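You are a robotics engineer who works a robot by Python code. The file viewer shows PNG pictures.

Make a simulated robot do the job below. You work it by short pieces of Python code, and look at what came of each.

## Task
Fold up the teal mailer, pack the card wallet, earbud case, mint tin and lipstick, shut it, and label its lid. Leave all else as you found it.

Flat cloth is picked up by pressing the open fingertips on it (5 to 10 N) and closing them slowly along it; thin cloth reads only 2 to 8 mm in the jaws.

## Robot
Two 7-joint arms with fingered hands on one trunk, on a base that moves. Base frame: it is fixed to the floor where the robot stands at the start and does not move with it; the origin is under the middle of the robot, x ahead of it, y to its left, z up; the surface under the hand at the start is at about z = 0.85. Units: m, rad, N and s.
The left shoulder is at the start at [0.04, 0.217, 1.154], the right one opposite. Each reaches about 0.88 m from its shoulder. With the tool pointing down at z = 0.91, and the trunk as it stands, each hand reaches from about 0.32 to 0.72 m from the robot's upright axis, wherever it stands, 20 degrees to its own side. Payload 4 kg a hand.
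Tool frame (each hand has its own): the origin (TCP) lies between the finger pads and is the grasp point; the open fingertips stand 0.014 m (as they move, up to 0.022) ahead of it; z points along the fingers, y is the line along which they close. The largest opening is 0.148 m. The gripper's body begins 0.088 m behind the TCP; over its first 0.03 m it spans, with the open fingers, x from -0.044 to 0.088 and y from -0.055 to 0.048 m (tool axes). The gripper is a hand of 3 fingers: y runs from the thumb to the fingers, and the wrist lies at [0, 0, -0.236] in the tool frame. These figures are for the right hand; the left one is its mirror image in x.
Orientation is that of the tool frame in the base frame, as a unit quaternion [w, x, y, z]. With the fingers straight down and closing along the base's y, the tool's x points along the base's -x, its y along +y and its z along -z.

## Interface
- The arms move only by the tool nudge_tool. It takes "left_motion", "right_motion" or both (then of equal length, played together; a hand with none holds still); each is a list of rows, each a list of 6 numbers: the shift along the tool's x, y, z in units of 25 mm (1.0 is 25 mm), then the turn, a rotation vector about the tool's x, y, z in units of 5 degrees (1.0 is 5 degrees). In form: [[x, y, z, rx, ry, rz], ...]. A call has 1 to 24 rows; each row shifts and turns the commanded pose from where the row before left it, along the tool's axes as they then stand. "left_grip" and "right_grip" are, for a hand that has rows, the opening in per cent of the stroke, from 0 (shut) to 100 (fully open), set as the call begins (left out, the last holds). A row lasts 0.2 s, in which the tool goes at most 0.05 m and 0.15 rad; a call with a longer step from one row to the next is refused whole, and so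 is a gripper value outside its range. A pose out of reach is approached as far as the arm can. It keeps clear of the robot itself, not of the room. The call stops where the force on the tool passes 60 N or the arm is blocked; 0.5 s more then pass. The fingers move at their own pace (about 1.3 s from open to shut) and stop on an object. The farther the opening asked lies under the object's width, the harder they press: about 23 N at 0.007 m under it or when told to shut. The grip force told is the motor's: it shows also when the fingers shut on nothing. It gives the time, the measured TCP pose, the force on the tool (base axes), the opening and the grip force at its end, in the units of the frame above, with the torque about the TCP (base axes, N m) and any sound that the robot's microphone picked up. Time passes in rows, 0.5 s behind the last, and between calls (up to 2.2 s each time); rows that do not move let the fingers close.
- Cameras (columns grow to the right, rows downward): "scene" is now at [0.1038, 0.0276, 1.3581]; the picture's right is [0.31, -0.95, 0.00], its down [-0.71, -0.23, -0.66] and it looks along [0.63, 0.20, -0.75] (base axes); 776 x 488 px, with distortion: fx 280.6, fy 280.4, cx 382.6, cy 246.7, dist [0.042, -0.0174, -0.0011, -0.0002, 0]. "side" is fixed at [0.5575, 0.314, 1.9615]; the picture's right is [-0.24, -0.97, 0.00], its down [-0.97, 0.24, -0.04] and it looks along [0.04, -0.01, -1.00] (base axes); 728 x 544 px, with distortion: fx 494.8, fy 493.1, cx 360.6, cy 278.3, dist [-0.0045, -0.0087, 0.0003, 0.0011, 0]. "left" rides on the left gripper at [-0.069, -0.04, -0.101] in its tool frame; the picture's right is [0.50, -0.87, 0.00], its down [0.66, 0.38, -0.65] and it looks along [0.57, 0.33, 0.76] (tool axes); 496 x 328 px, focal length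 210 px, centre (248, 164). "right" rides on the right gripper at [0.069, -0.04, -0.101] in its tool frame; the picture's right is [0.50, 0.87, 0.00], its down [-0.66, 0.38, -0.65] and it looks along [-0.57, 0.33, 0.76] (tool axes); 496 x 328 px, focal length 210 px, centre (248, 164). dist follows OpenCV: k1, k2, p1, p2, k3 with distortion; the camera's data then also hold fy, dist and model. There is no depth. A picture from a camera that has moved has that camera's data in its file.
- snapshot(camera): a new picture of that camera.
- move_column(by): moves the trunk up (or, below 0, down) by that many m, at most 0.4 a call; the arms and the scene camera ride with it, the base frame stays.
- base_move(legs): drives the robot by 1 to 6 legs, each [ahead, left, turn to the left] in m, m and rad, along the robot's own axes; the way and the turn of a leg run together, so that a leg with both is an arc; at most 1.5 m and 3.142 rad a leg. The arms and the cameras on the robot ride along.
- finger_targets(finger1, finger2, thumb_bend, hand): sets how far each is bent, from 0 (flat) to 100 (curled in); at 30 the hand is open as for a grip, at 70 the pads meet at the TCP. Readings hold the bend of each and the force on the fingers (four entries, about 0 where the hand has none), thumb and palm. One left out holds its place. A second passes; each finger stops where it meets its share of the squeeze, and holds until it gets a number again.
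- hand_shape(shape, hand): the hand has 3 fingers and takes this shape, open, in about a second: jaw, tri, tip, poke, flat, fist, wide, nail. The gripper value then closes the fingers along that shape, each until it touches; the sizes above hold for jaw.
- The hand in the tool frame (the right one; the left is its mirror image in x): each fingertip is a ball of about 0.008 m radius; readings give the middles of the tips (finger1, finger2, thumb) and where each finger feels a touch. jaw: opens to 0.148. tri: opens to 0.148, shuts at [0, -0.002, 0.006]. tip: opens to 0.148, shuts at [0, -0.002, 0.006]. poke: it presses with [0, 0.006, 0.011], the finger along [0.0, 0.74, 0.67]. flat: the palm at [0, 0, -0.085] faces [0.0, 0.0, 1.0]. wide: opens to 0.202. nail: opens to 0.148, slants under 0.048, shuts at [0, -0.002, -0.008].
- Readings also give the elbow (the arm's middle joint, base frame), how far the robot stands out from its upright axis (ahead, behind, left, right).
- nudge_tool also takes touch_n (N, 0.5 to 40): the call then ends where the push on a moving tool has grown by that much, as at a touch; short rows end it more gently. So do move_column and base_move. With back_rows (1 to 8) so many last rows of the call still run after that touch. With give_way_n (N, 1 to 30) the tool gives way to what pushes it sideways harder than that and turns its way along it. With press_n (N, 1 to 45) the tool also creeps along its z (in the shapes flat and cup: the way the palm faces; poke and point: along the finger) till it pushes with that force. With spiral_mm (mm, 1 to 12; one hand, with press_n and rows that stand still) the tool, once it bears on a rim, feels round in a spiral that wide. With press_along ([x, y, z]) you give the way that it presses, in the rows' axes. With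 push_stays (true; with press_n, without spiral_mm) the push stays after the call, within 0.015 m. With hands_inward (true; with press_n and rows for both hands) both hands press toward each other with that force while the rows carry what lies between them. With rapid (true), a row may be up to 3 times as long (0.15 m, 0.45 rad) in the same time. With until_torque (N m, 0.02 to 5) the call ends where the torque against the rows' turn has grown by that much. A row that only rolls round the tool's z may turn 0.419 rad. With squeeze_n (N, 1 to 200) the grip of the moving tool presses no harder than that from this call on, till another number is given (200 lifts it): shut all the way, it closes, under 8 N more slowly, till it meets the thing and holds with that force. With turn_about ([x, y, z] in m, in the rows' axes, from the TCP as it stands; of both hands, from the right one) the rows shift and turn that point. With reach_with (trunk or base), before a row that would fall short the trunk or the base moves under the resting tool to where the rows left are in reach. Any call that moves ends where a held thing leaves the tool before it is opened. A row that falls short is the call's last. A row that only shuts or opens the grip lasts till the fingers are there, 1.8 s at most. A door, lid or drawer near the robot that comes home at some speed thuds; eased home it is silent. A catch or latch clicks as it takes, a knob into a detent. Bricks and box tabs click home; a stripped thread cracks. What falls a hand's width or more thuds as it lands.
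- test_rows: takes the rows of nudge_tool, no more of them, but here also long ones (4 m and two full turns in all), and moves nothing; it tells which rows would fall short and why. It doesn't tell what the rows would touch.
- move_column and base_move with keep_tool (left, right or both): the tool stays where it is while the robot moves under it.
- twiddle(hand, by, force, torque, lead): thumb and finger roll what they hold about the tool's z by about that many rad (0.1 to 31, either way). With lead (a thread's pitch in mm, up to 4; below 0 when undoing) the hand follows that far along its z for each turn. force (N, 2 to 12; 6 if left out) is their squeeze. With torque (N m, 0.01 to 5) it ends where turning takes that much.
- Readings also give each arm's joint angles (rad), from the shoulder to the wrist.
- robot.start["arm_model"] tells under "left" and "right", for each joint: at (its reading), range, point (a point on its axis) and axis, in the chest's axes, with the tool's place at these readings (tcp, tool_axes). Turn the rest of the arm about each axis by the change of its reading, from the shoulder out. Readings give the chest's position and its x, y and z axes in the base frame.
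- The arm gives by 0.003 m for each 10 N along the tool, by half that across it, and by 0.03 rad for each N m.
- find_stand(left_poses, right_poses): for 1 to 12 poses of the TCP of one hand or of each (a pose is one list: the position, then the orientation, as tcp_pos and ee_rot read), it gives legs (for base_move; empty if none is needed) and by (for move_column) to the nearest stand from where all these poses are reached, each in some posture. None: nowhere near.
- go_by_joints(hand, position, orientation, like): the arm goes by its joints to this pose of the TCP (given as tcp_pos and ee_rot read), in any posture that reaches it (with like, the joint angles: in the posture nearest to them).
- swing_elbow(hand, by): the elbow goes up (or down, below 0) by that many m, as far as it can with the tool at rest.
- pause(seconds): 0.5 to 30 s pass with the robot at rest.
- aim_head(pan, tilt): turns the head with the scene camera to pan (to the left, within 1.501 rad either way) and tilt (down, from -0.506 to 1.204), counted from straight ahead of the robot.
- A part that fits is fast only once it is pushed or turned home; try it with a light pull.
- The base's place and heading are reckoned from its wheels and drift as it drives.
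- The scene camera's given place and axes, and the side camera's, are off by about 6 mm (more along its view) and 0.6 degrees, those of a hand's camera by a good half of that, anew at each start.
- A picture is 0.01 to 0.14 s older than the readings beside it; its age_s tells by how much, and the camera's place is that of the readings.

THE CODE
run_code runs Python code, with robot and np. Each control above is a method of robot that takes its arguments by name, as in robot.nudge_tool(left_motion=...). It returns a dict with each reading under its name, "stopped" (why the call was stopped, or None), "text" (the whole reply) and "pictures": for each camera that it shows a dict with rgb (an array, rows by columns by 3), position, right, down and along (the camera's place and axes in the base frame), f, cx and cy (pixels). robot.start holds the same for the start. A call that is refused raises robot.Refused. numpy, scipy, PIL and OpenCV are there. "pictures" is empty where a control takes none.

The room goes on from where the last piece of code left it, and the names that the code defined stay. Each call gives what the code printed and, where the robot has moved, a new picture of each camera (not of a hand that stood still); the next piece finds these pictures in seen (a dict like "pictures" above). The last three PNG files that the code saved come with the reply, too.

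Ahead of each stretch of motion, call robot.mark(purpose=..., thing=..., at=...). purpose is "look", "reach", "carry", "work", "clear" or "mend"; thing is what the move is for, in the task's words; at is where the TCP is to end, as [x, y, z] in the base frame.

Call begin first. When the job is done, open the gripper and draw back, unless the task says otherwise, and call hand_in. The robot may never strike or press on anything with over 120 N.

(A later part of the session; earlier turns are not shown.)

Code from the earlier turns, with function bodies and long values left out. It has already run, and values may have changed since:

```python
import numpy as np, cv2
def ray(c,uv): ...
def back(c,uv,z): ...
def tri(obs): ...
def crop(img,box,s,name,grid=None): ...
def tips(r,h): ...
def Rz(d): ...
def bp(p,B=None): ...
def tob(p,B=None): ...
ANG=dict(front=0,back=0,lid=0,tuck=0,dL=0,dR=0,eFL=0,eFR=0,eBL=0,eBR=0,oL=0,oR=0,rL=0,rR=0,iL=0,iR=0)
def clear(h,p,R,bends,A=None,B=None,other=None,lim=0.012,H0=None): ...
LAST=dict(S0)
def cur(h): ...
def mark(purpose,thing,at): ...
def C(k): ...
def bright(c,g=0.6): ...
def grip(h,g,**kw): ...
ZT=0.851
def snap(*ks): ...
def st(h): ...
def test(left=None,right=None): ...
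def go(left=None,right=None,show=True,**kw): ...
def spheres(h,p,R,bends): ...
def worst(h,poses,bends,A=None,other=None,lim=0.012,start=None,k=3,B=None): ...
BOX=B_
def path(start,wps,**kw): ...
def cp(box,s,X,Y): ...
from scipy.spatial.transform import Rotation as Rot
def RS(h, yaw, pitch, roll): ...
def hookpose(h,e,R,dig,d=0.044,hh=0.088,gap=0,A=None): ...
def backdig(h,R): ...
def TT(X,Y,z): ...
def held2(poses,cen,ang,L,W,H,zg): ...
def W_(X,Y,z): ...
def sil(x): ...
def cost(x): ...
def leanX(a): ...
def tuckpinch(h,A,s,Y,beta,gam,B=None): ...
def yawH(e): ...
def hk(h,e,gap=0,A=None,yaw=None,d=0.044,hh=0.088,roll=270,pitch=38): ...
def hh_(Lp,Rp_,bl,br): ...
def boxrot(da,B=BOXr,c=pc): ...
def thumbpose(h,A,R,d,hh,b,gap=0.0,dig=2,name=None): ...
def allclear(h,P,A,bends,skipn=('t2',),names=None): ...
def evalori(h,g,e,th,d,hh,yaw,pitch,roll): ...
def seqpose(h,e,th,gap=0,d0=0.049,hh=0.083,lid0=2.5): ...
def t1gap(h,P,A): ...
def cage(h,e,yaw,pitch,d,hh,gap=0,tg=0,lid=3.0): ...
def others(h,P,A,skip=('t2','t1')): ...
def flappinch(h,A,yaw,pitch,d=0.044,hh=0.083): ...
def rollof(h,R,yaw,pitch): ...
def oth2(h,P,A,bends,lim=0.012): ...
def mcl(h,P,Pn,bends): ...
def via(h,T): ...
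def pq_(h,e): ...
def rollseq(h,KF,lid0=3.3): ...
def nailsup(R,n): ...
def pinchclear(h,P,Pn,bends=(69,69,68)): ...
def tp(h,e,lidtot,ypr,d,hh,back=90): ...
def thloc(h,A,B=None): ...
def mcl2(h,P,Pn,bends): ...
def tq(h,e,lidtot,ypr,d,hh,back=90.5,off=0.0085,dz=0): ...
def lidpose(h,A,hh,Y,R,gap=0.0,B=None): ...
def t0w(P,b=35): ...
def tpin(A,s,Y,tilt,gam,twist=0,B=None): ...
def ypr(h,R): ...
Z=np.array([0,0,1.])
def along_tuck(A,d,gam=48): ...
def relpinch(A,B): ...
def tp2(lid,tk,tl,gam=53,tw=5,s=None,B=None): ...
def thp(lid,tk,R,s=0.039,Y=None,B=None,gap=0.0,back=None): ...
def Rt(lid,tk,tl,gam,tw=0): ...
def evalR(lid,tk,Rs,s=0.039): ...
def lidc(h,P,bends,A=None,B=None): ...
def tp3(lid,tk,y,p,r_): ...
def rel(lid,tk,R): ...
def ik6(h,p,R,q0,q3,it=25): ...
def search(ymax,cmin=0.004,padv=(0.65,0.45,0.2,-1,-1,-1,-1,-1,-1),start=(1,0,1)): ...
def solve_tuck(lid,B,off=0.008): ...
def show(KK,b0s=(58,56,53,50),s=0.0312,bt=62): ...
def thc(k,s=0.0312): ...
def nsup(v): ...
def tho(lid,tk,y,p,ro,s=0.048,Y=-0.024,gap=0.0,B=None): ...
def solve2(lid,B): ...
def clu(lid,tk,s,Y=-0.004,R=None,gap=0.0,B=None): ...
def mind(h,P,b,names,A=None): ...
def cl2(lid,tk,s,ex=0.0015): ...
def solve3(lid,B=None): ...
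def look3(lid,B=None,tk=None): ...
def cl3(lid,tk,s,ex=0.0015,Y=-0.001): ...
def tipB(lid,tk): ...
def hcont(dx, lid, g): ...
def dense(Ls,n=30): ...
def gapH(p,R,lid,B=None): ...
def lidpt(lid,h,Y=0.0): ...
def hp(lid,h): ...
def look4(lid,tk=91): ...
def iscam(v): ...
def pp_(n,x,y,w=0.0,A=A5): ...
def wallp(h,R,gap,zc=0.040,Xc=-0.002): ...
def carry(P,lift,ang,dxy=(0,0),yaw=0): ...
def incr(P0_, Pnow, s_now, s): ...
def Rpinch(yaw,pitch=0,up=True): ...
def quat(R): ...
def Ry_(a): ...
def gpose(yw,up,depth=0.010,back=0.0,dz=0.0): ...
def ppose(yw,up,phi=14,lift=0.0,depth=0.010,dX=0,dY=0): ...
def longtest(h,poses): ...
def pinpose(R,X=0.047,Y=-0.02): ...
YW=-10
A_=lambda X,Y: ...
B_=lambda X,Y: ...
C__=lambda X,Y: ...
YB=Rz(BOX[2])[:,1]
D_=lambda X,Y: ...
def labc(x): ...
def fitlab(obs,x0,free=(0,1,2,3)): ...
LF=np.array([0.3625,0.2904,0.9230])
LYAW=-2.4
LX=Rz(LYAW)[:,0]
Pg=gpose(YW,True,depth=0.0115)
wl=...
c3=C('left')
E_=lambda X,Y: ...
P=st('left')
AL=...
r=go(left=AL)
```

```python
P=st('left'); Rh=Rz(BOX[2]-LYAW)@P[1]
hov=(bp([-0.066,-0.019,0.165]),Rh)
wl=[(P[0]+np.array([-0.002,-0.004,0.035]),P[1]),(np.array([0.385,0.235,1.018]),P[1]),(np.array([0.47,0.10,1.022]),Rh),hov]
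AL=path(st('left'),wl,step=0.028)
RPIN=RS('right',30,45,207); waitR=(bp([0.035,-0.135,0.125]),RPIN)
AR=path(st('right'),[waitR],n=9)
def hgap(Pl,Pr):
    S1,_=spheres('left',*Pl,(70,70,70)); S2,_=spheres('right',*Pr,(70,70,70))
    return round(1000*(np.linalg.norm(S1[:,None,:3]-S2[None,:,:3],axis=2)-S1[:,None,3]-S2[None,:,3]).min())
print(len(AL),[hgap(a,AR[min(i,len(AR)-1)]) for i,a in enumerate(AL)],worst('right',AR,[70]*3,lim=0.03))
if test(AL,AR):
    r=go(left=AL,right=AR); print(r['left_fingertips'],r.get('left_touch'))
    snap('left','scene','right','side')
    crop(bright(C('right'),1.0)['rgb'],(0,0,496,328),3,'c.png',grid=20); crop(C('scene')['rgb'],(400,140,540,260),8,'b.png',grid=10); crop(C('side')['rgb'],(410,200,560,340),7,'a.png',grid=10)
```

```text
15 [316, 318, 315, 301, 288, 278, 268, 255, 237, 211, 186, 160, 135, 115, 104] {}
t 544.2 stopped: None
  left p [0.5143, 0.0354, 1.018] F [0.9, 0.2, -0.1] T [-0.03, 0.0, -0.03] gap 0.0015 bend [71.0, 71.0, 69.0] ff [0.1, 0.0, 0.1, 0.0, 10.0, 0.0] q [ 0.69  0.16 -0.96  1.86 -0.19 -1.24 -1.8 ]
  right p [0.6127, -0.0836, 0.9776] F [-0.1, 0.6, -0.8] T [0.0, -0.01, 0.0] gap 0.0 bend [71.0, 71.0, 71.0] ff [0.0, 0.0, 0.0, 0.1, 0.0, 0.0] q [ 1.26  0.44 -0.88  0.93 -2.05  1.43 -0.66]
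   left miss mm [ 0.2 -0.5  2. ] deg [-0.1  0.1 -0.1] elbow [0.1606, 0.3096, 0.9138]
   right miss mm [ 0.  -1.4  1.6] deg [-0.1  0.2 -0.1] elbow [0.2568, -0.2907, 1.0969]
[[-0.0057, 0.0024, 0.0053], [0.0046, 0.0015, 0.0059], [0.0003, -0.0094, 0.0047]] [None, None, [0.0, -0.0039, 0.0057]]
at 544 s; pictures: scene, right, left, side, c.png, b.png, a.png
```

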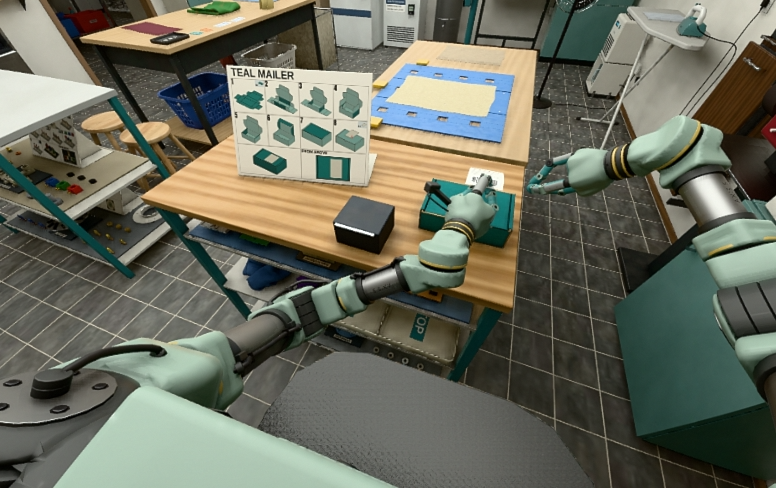

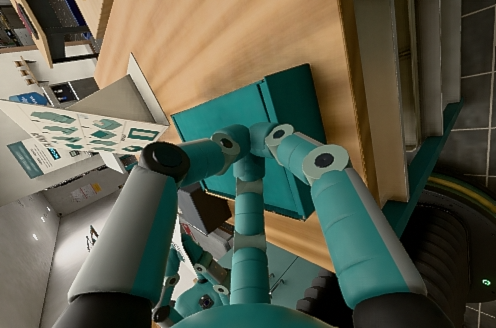

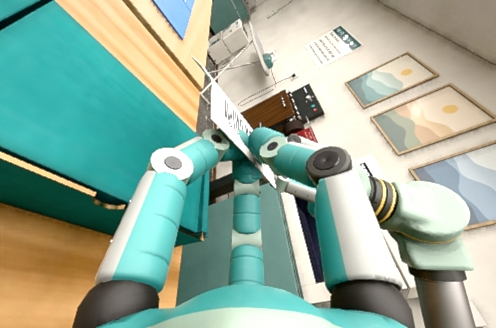

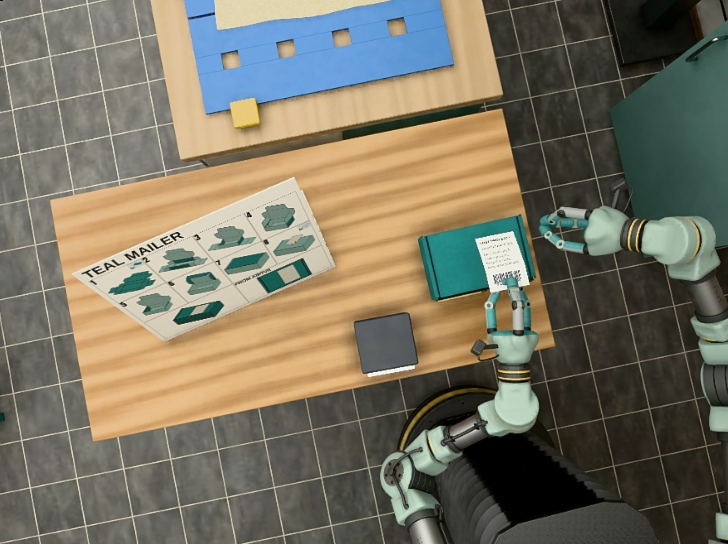

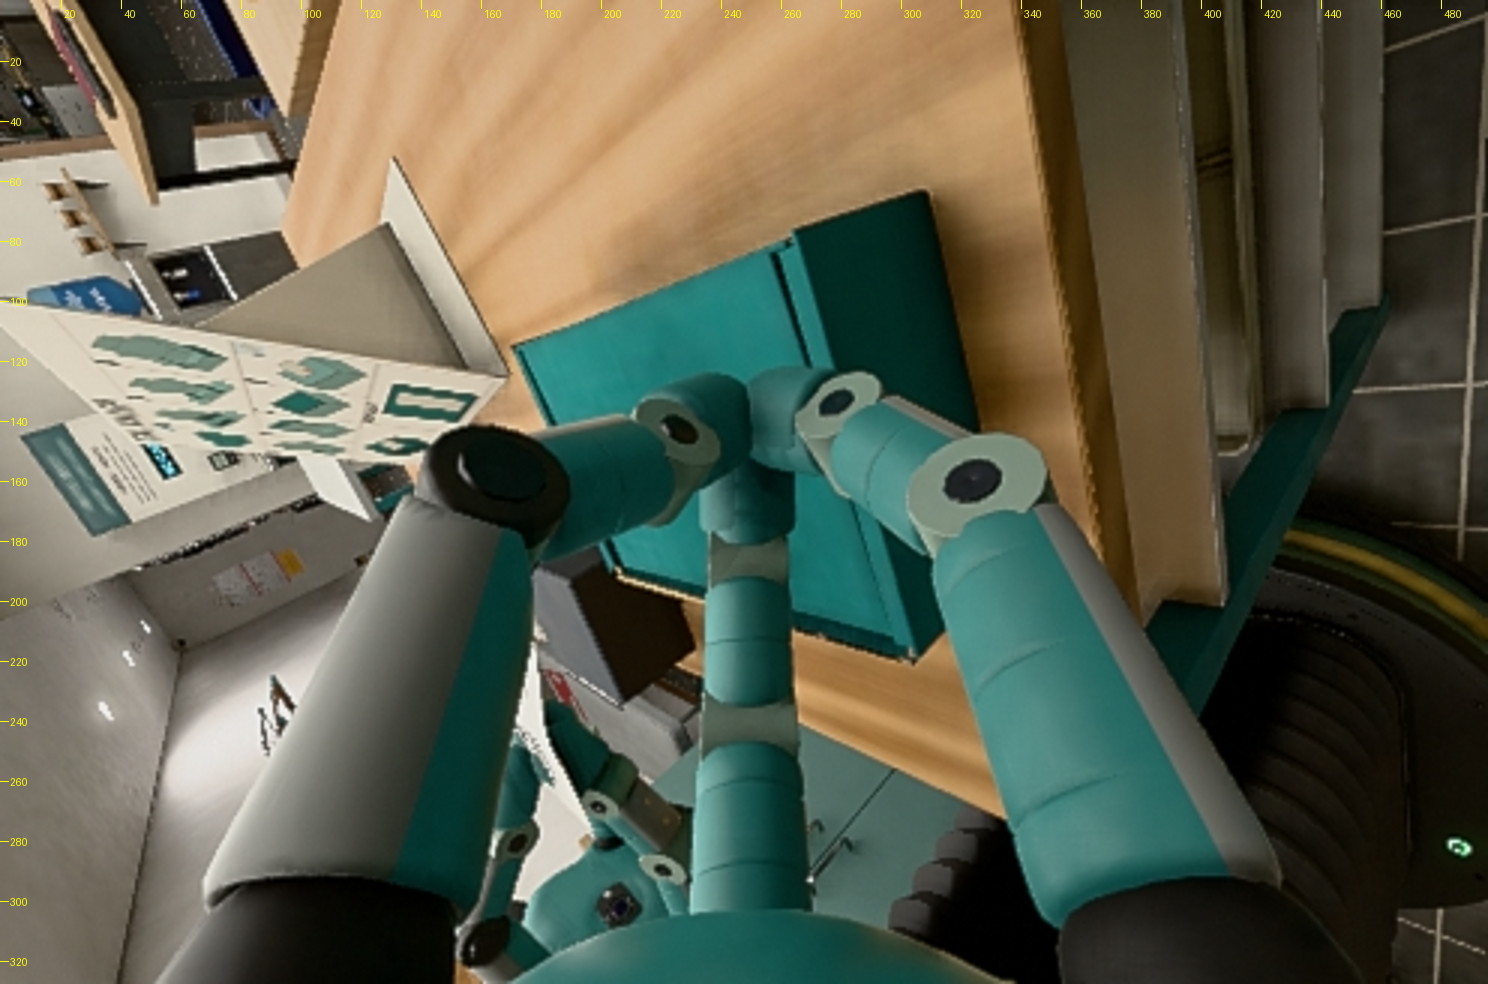

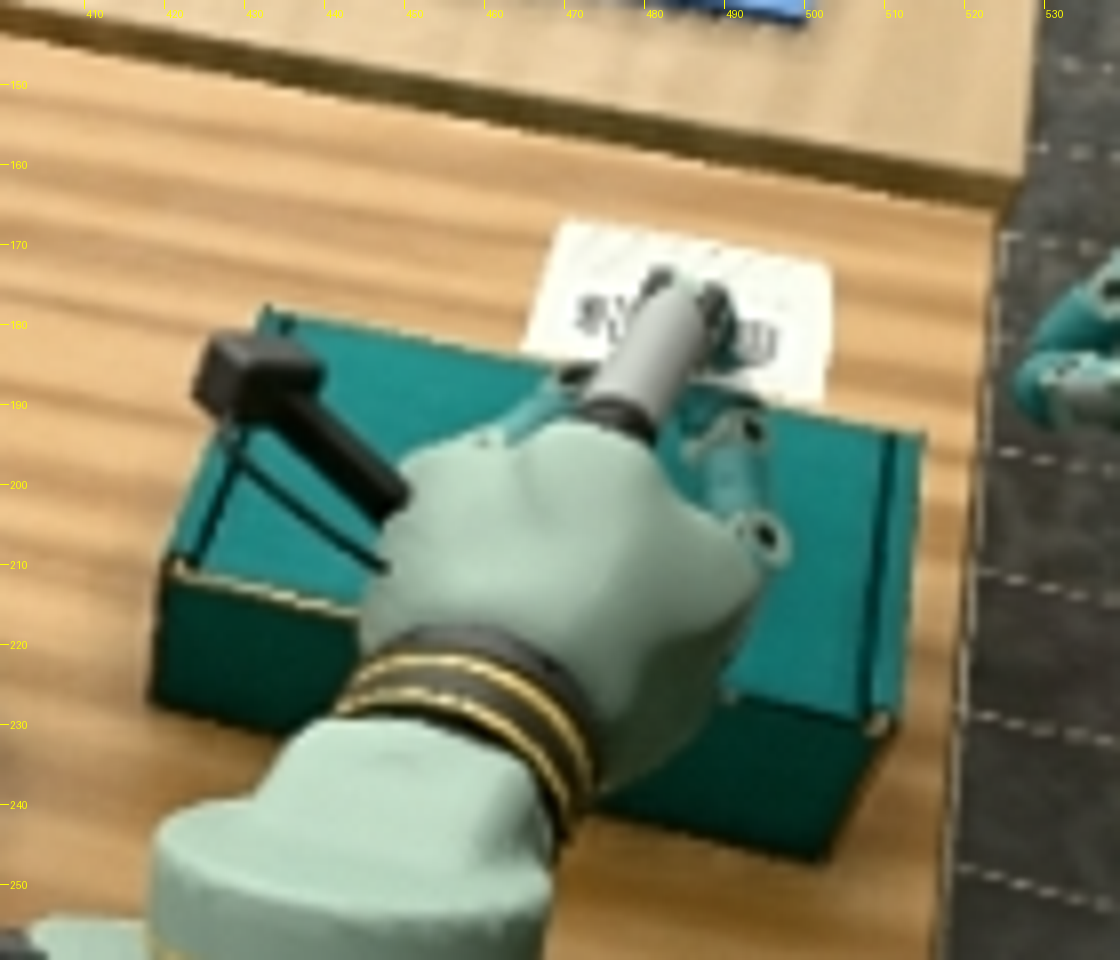

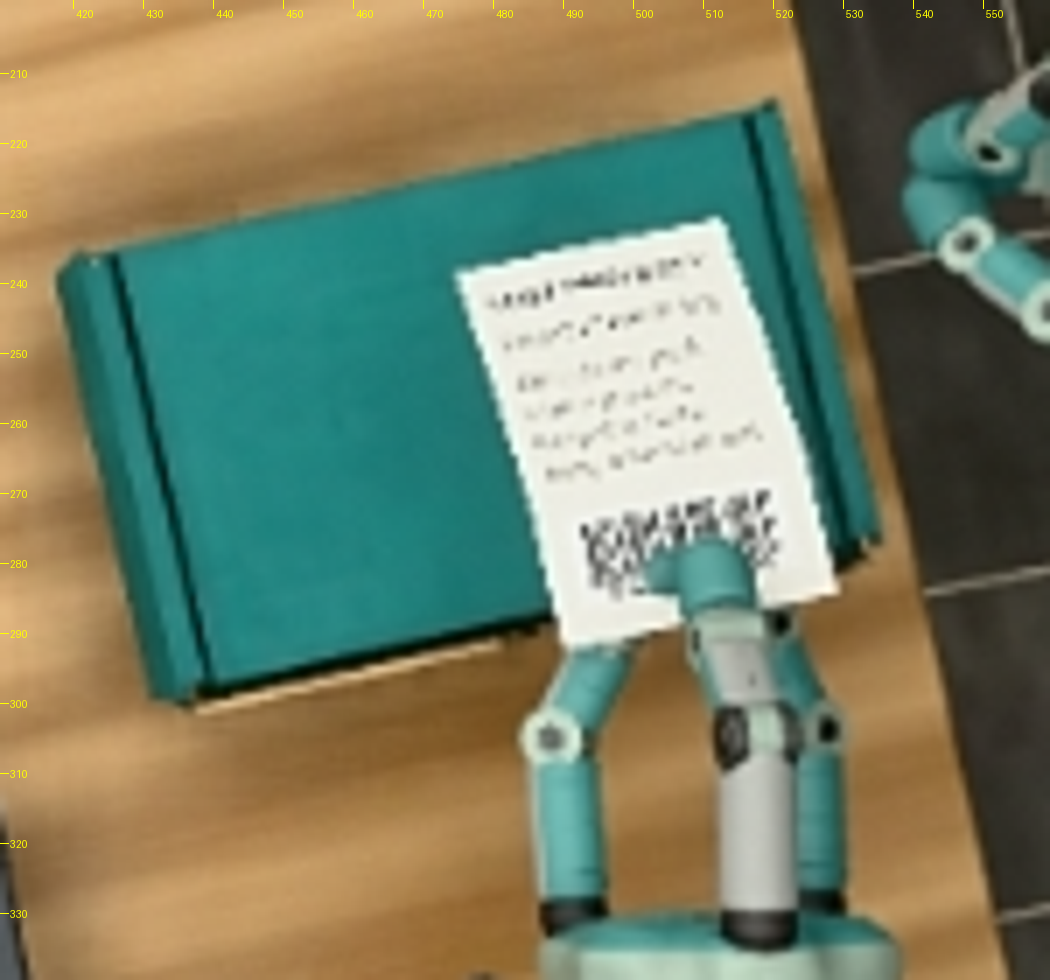

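```python
crop(bright(C('left'),1.0)['rgb'],(170,40,300,200),7,'a.png',grid=10)
cl_,cd_,cs_=C('left'),C('side'),C('scene')
S_=lambda X,Y: cp((410,200,560,340),7,X,Y); N_=lambda X,Y: cp((400,140,540,260),8,X,Y)
for nm,uv,z in(('BL',(453,272),0.995),('BR',(719,217),0.995),('FL',(562,647),1.022),('FR',(840,592),1.022)):
    print(nm,np.round(tob(back(cd_,[S_(*uv)],z)[0])[0],4))
for nm,uv in dict(lidBL=(118,253),lidBR=(745,113),lidFL=(216,685),lidFR=(830,545),oBL=(80,250),oBR=(776,98)).items(): print(nm,np.round(tob(back(cd_,[S_(*uv)],ZT+0.067)[0])[0],4))
print(tob(tips(LAST,'left')))
```

```text
BL [0.0338 0.0184 0.144 ]
BR [ 0.0331 -0.0583  0.144 ]
FL [-0.0747  0.0193  0.171 ]
FR [-0.0762 -0.0581  0.171 ]
lidBL [0.0666 0.0967 0.067 ]
lidBR [ 0.0679 -0.0992  0.067 ]
lidFL [-0.0679  0.0966  0.067 ]
lidFR [-0.0662 -0.0943  0.067 ]
oBL [0.07   0.1077 0.067 ]
oBR [ 0.0704 -0.1094  0.067 ]
[[-0.0596 -0.0148  0.1646]
 [-0.0608 -0.025   0.1655]
 [-0.0612 -0.0206  0.1764]]
at 544 s; pictures: a.png
```

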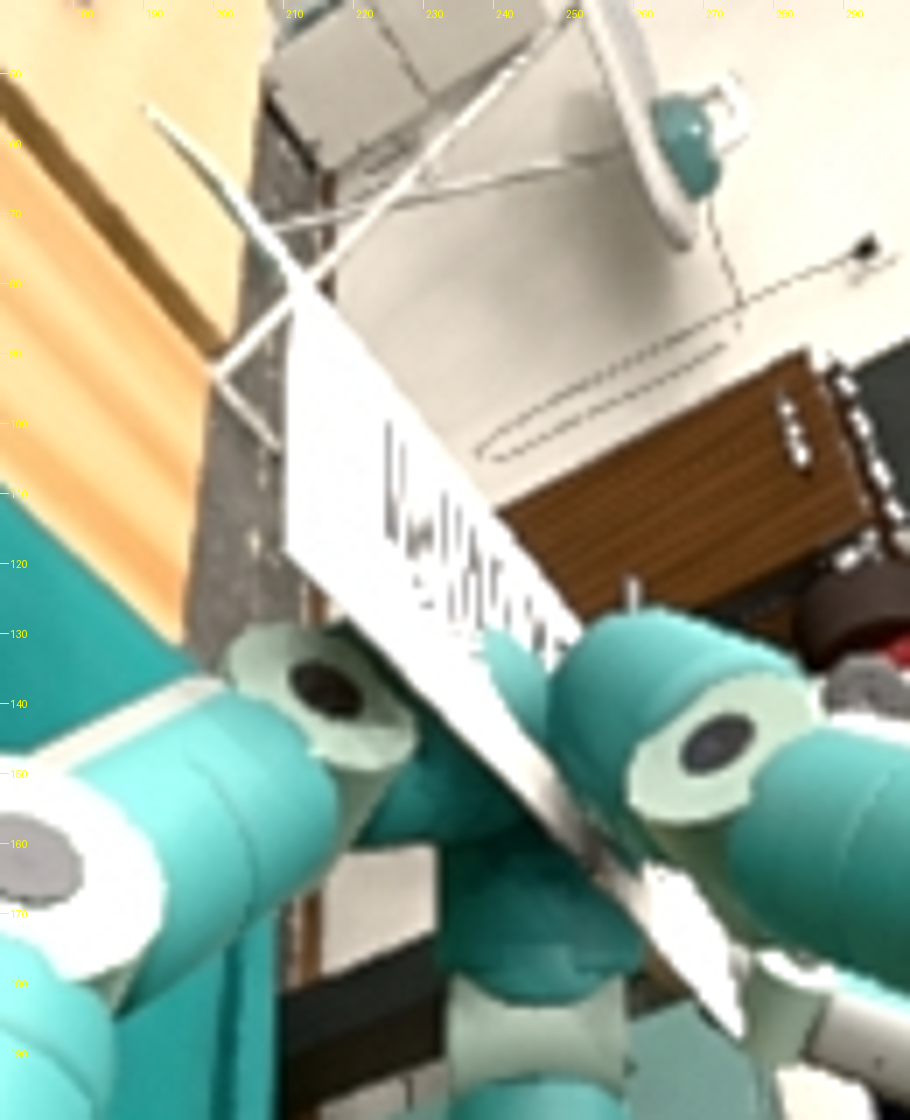

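```python
L_=lambda X,Y: cp((170,40,300,200),7,X,Y)
def onY(c,uv,Y):
    o=tob(c['position'])[0]; d=Rz(BOX[2]).T@ray(c,uv)[0]; return o+d*(Y-o[1])/d[1]
for nm,uv,Y in (('BL',(140,100),0.0187),('kinkL',(295,280),0.019),('FL',(283,548),0.0193),('FR',(745,1045),-0.058)):
    print(nm,np.round(onY(cl_,L_(*uv),Y),4))
for nm,a,b in (('BL',(140,100),(453,272)),('FL',(283,548),(562,647)),('FR',(745,1045),(840,592))):
    q=tri([(cl_,L_(*a)),(cd_,S_(*b))]); print(nm,np.round(tob(q[0])[0],4),q[1])
for nm,uv,Y in (('topL',(563,217),0.019),('topR',(832,265),-0.058),('FL',(521,352),0.0193),('FR',(823,402),-0.058)): print('scene',nm,np.round(onY(cs_,N_(*uv),Y),4))
print(tob(cur('left')[0]))
```

```text
BL [0.0292 0.0187 0.1434]
kinkL [-0.0382  0.019   0.1679]
FL [-0.0739  0.0193  0.1683]
FR [-0.0704 -0.058   0.1678]
BL [0.0339 0.0176 0.1417] [array([-0.1, -0.1]), array([ 0.1, -0. ])]
FL [-0.0746  0.0191  0.1687] [array([0.8, 0.8]), array([-0.3, -0. ])]
FR [-0.0742 -0.0569  0.1692] [array([2.2, 3.2]), array([-1.2, -0.9])]
scene topL [-0.0969  0.019   0.2242]
scene topR [ 0.04   -0.058   0.1399]
scene FL [-0.164   0.0193  0.2317]
scene FR [-0.0534 -0.058   0.1575]
[[-0.0658 -0.0195  0.167 ]]
at 544 s; pictures: none, as the robot has not moved
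```

```python
ANG['lid']=90.5
pa,Ra=cur('left'); Plab=bp([-0.0746+0.014,-0.0196,0.169]); PT=Ra.T@(Plab-pa); print(PT)
Rbase=Rz(0.3)@st('left')[1]
def lpose(X,z,phi,Y=-0.0200):
    R=Rot.from_rotvec(np.radians(phi)*YB).as_matrix()@Rbase; return (bp([X,Y,z])-R@PT,R)
for phi in (10,16,22,28):
    for z in (0.079,0.083,0.087):
        print(phi,z,{k:v for k,v in clear('left',*lpose(-0.042,z,phi),[70,70,69],lim=0.008).items() if k.split('-')[1] in('lid','front')},{k:v for k,v in clear('left',*lpose(-0.042,z,phi),[65,65,65],lim=0.004).items() if k.split('-')[1] in('lid','front')})
H2=lpose(-0.034,0.1165,10)
AL=path(st('left'),[H2],n=7); print(test(AL+[lpose(-0.042,0.083,22)]))
```

```text
[-0.0008 -0.002   0.0051]
10 0.079 {'f0-front': -9, 'f0-lid': -7, 'f1-front': -6, 'f1-lid': -4, 't0-lid': 1, 't1-lid': 2} {'f0-front': -9, 'f0-lid': -9, 'f1-front': -7, 'f1-lid': -6, 't0-lid': -4, 't1-lid': -3}
10 0.083 {'f0-front': -7, 'f1-front': -4, 'f0-lid': -3, 'f1-lid': 0, 't0-lid': 5, 't1-lid': 6} {'f0-front': -9, 'f0-lid': -7, 'f1-front': -6, 'f1-lid': -3, 't0-lid': 0, 't1-lid': 1}
10 0.087 {'f0-front': -3, 'f1-front': 0, 'f0-lid': 1, 'f1-lid': 4} {'f0-front': -6, 'f1-front': -3, 'f0-lid': -3, 'f1-lid': 1}
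16 0.079 {'f0-front': -7, 'f1-front': -4, 'f0-lid': -4, 'f1-lid': 0, 't0-lid': 1, 't1-lid': 2} {'f0-front': -8, 'f1-front': -8, 'f0-lid': -8, 'f1-lid': -4, 't0-lid': -4, 't1-lid': -2}
16 0.083 {'f0-front': -3, 'f1-front': 0, 'f0-lid': 0, 'f1-lid': 3, 't0-lid': 5, 't1-lid': 6} {'f0-front': -6, 'f1-front': -4, 'f0-lid': -4, 'f1-lid': 0, 't0-lid': 0, 't1-lid': 2}
16 0.087 {'f0-front': 1, 'f1-front': 4, 'f0-lid': 4, 'f1-lid': 7} {'f0-front': -3, 'f1-front': 0, 'f0-lid': 0, 'f1-lid': 4}
22 0.079 {'f0-front': -4, 'f1-front': -1, 'f0-lid': -1, 't0-lid': 1, 't1-lid': 2, 'f1-lid': 2} {'f0-front': -7, 'f0-lid': -6, 'f1-front': -5, 't0-lid': -4, 't1-lid': -2, 'f1-lid': -2}
22 0.083 {'f0-front': 0, 'f1-front': 2, 'f0-lid': 3, 't0-lid': 5, 't1-lid': 6, 'f1-lid': 6} {'f0-front': -4, 'f0-lid': -2, 'f1-front': -1, 't0-lid': 0, 't1-lid': 2, 'f1-lid': 2}
22 0.087 {'f0-front': 4, 'f1-front': 6, 'f0-lid': 7} {'f0-front': 0, 'f0-lid': 2, 'f1-front': 3}
28 0.079 {'f0-front': -1, 'f1-front': 1, 'f0-lid': 1, 't0-lid': 1, 't1-lid': 2, 'f1-lid': 3} {'f0-front': -5, 'f0-lid': -4, 't0-lid': -4, 'f1-front': -2, 't1-lid': -1, 'f1-lid': 0}
28 0.083 {'f0-front': 2, 'f1-front': 5, 'f0-lid': 5, 't0-lid': 5, 't1-lid': 6, 'f1-lid': 7} {'f0-front': -1, 'f0-lid': 0, 't0-lid': 0, 'f1-front': 2, 't1-lid': 3, 'f1-lid': 4}
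28 0.087 {'f0-front': 6} {'f0-front': 3}
True
at 544 s; pictures: scene, side
```

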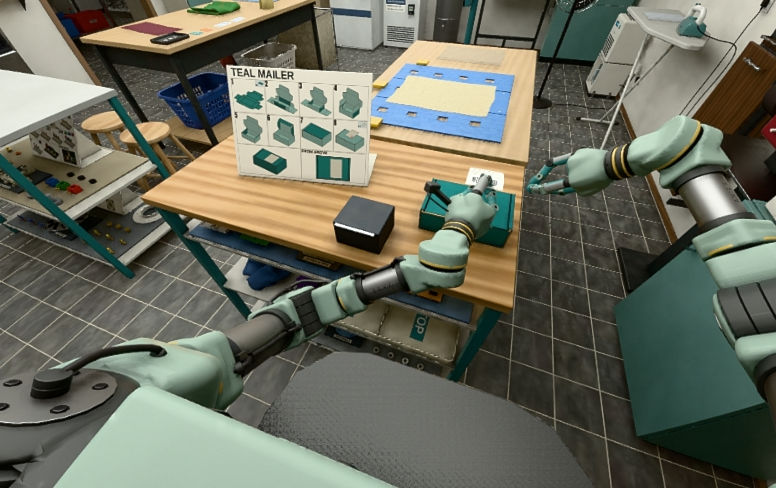

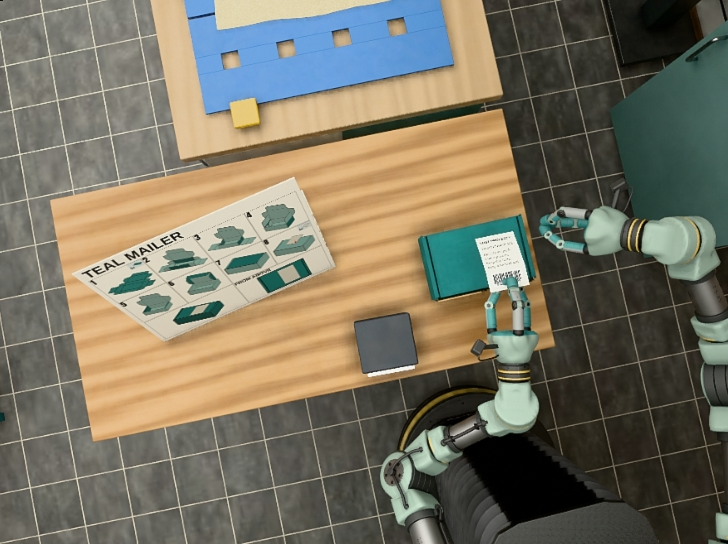

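```python
mark('carry','label',lpose(-0.041,0.088,26)[0])
r=go(left=AL); print(tob(cur('left')[0]+cur('left')[1]@PT))
snap('left','right','side')
crop(bright(C('right'),0.8)['rgb'],(150,60,340,260),5,'c.png',grid=10); crop(bright(C('left'),1.0)['rgb'],(130,20,300,200),6,'b.png',grid=10); crop(C('side')['rgb'],(410,200,560,340),7,'a.png',grid=10)
```

```text
t 546.2 stopped: None
  left p [0.5424, 0.0348, 0.9671] F [-0.2, 0.0, 0.7] T [0.01, 0.01, 0.03] gap 0.0015 bend [71.0, 71.0, 69.0] ff [0.0, 0.0, 0.0, 0.0, 10.0, 0.0] q [ 0.72  0.15 -0.94  1.72 -0.03 -1.23 -1.82]
  ( right [0.6127, -0.0837, 0.9774] F [-0.5, 0.7, -0.5] )
   left miss mm [1.8 0.4 0.7] deg [ 0.2  0.1 -0.2] elbow [0.1699, 0.305, 0.9173]
[[-0.0322 -0.0196  0.1172]]
at 546 s; pictures: scene, left, side, c.png, b.png, a.png
```

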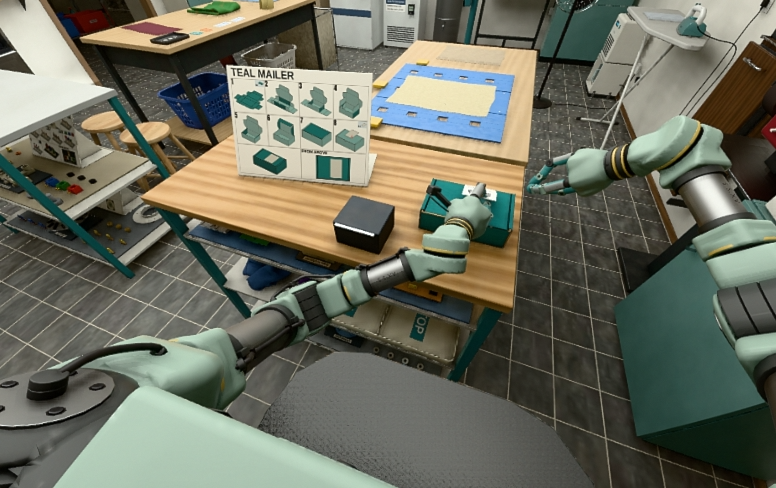

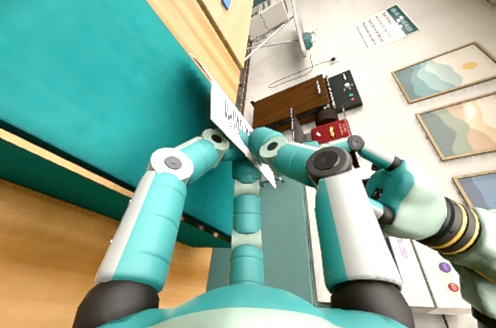

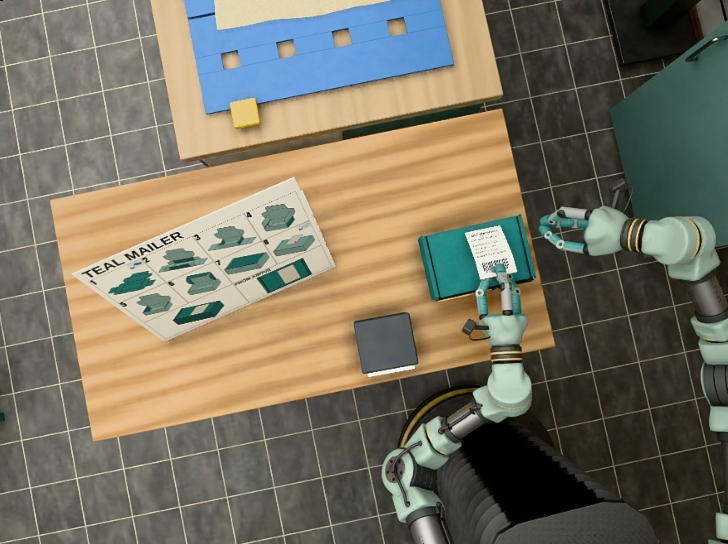

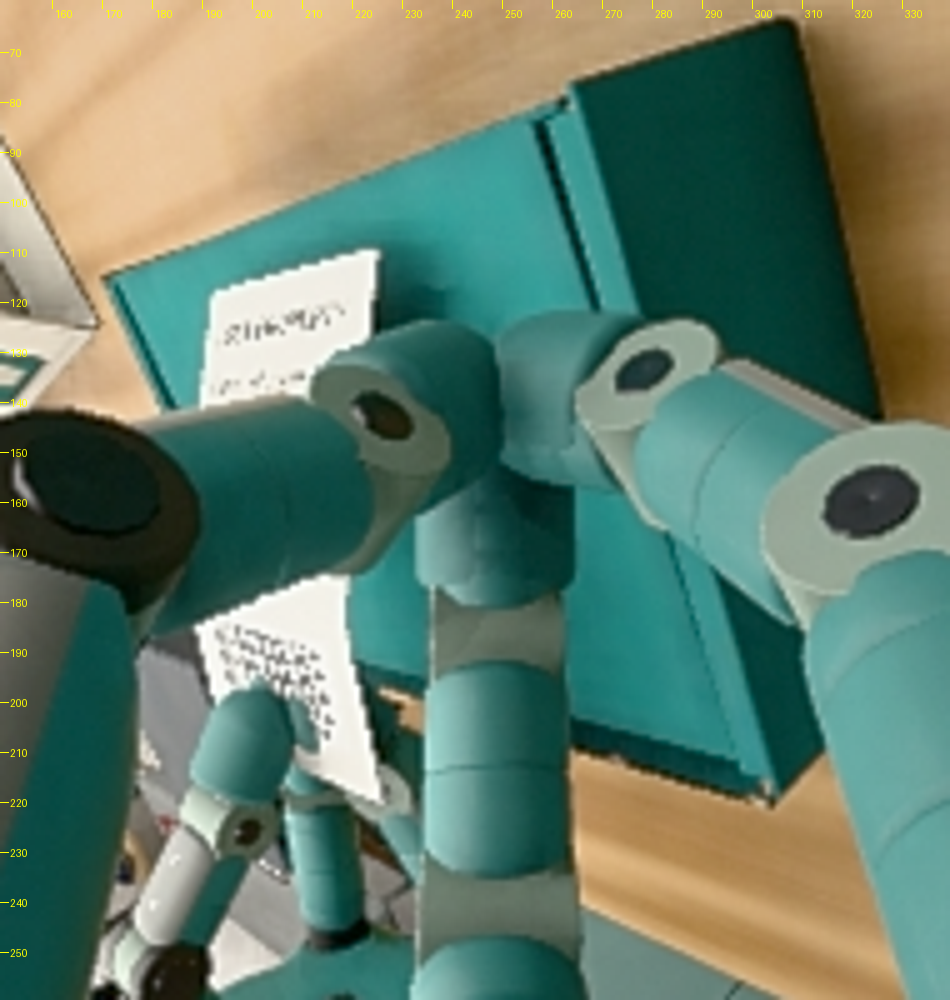

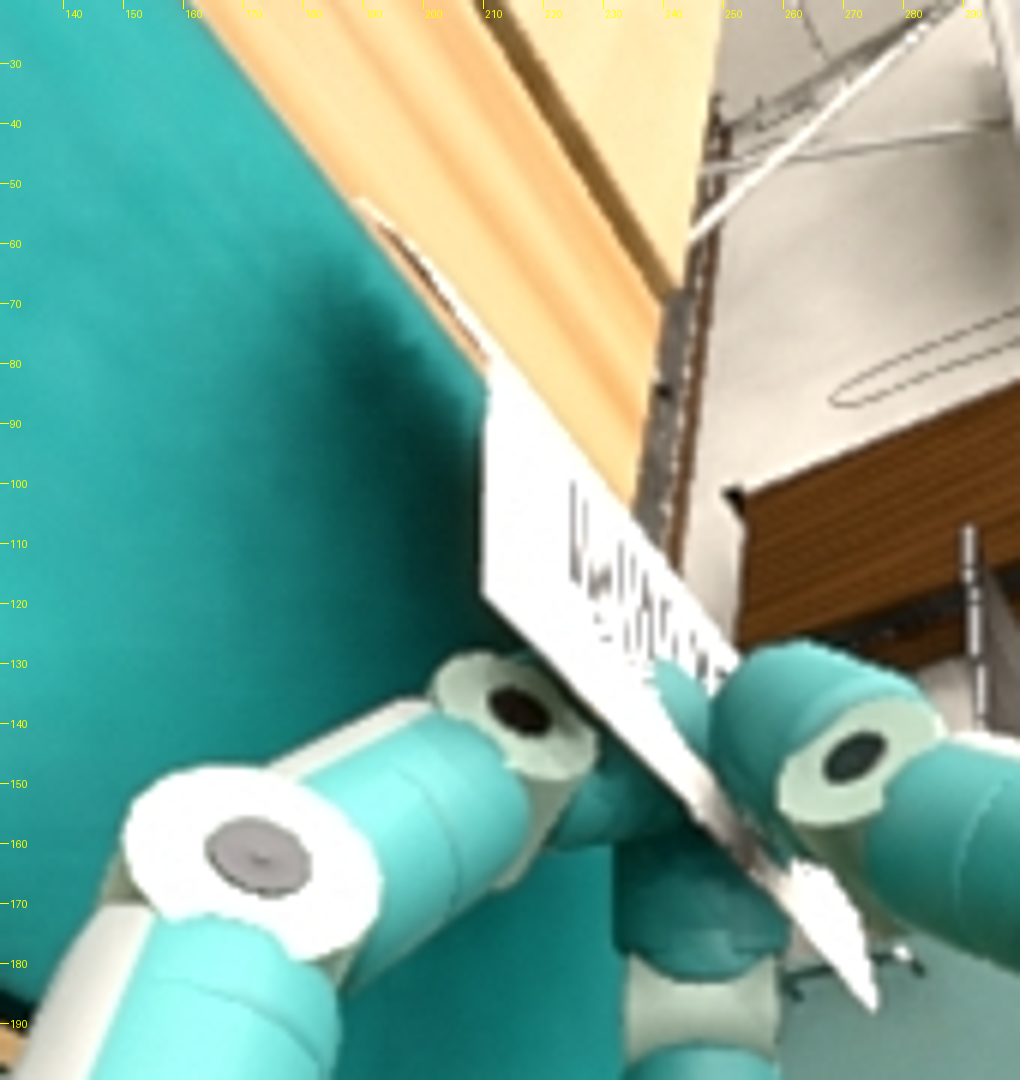

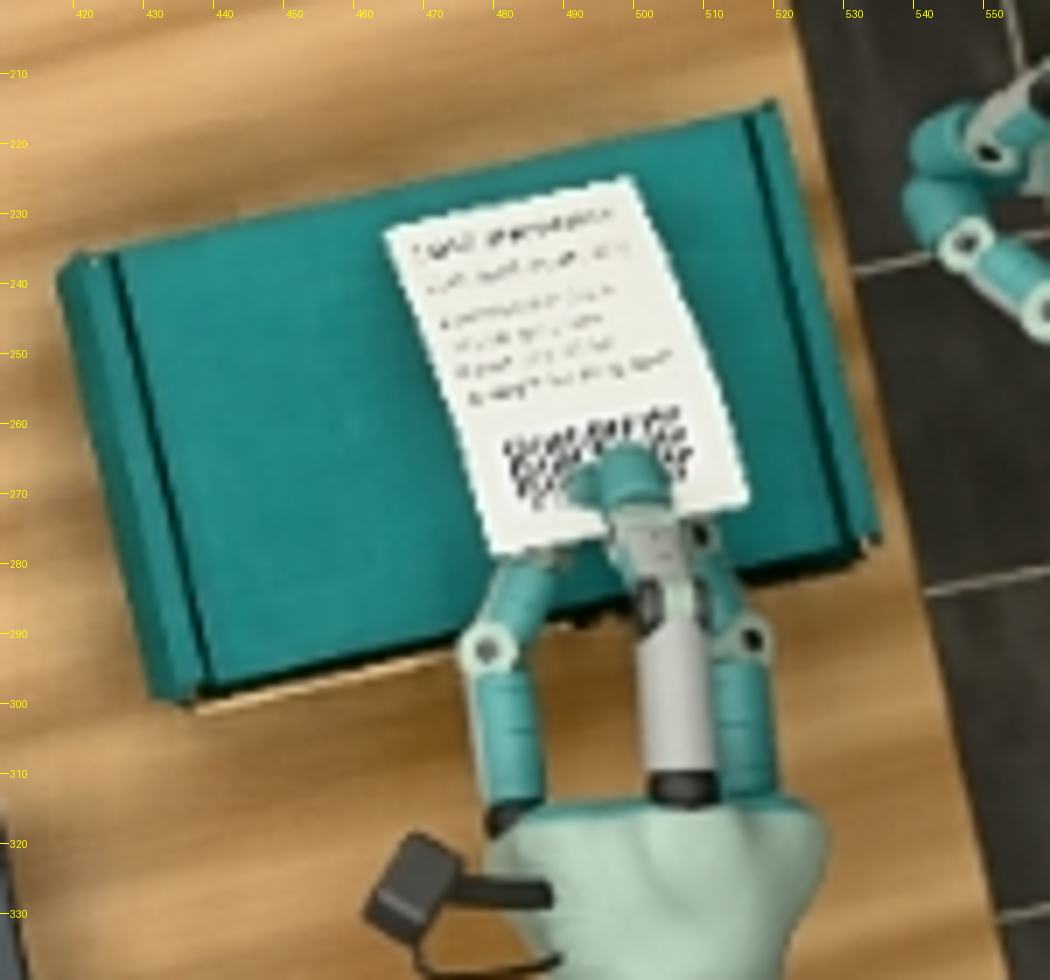

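```python
cl_,cd_,cr_=C('left'),C('side'),C('right')
R_=lambda X,Y: cp((150,60,340,260),5,X,Y); L_=lambda X,Y: cp((130,20,300,200),6,X,Y)
for nm,o in (('BL',[(cd_,S_(381,229)),(cr_,R_(211,291)),(cl_,L_(352,198))]),('BR',[(cd_,S_(631,176)),(cr_,R_(381,247))]),('FL',[(cd_,S_(493,556)),(cl_,L_(482,596))]),('FR',[(cd_,S_(751,503)),(cr_,R_(383,804))]),('wallBR',[(cd_,S_(776,98)),(cr_,R_(570,84))]),('lidBR',[(cd_,S_(743,114)),(cr_,R_(532,122))])):
    q=tri(o); print(nm,np.round(tob(q[0])[0],4),q[1])
```

```text
BL [0.0573 0.0194 0.0742] [array([-0.4, -0.5]), array([1.4, 1. ]), array([ 1.2, -0.9])]
BR [ 0.0569 -0.058   0.0759] [array([-0.2, -0.6]), array([0.6, 1.2])]
FL [-0.0467  0.0198  0.1191] [array([-0.4, -0.1]), array([1.1, 1.4])]
FR [-0.0465 -0.0556  0.1203] [array([-0.6, -0.6]), array([0.7, 1.6])]
wallBR [ 0.072  -0.1094  0.0671] [array([-0.2, -0.8]), array([0.8, 2.1])]
lidBR [ 0.0691 -0.0985  0.0668] [array([-0.2, -0.6]), array([0.6, 1.5])]
at 546 s; pictures: none, as the robot has not moved
```

```python
wl=[lpose(-0.035,0.109,11.5,-0.0205),lpose(-0.0385,0.100,17,-0.0205),lpose(-0.041,0.0885,26,-0.0205)]
AL=path(st('left'),wl,n=9)
PIN=lidpose('right',{'lid':90.5},0.0674-0.037,-0.02,RPIN,gap=0.0)
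AR=path(st('right'),[(PIN[0]+0.03*Z-0.03*YB,RPIN)],n=9)
print([hgap(a,b) for a,b in zip(AL,AR)],hgap(AL[-1],PIN))
if test(AL,AR+[PIN]):
    r=go(left=AL,right=AR); print(tob(cur('left')[0]+cur('left')[1]@PT),r.get('left_touch'))
    snap('left','right','side')
    crop(bright(C('right'),0.9)['rgb'],(100,20,400,300),3.5,'c.png',grid=20); crop(bright(C('left'),1.0)['rgb'],(130,20,330,200),5,'b.png',grid=10); crop(C('side')['rgb'],(410,200,560,340),7,'a.png',grid=10)
```

```text
[94, 88, 80, 71, 63, 55, 48, 44, 41] 12
t 548.8 stopped: None
  left p [0.5335, 0.0357, 0.9405] F [-0.3, 0.3, 0.8] T [0.02, 0.03, -0.02] gap 0.0015 bend [71.0, 71.0, 69.0] ff [0.0, 0.0, 0.0, 0.0, 9.9, 0.1] q [ 0.75  0.1  -0.86  1.73  0.35 -1.5  -1.88]
  right p [0.6161, 0.0034, 0.9647] F [0.2, -0.1, -0.1] T [0.0, 0.01, 0.02] gap 0.0 bend [71.0, 71.0, 71.0] ff [0.1, 0.0, 0.0, 0.0, 0.0, 0.0] q [ 1.26  0.29 -0.92  0.91 -2.11  1.33 -0.51]
   left miss mm [-0.   1.6  0.5] deg [ 0.3 -0.1 -0. ] elbow [0.1788, 0.2871, 0.9266]
   right miss mm [ 0.2  0.7 -0.3] deg [-0.1 -0.  -0.1] elbow [0.269, -0.2423, 1.0892]
[[-0.0411 -0.0189  0.089 ]] [None, None, [0.0001, -0.0039, 0.0056]]
at 549 s; pictures: scene, right, left, side, c.png, b.png, a.png
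```

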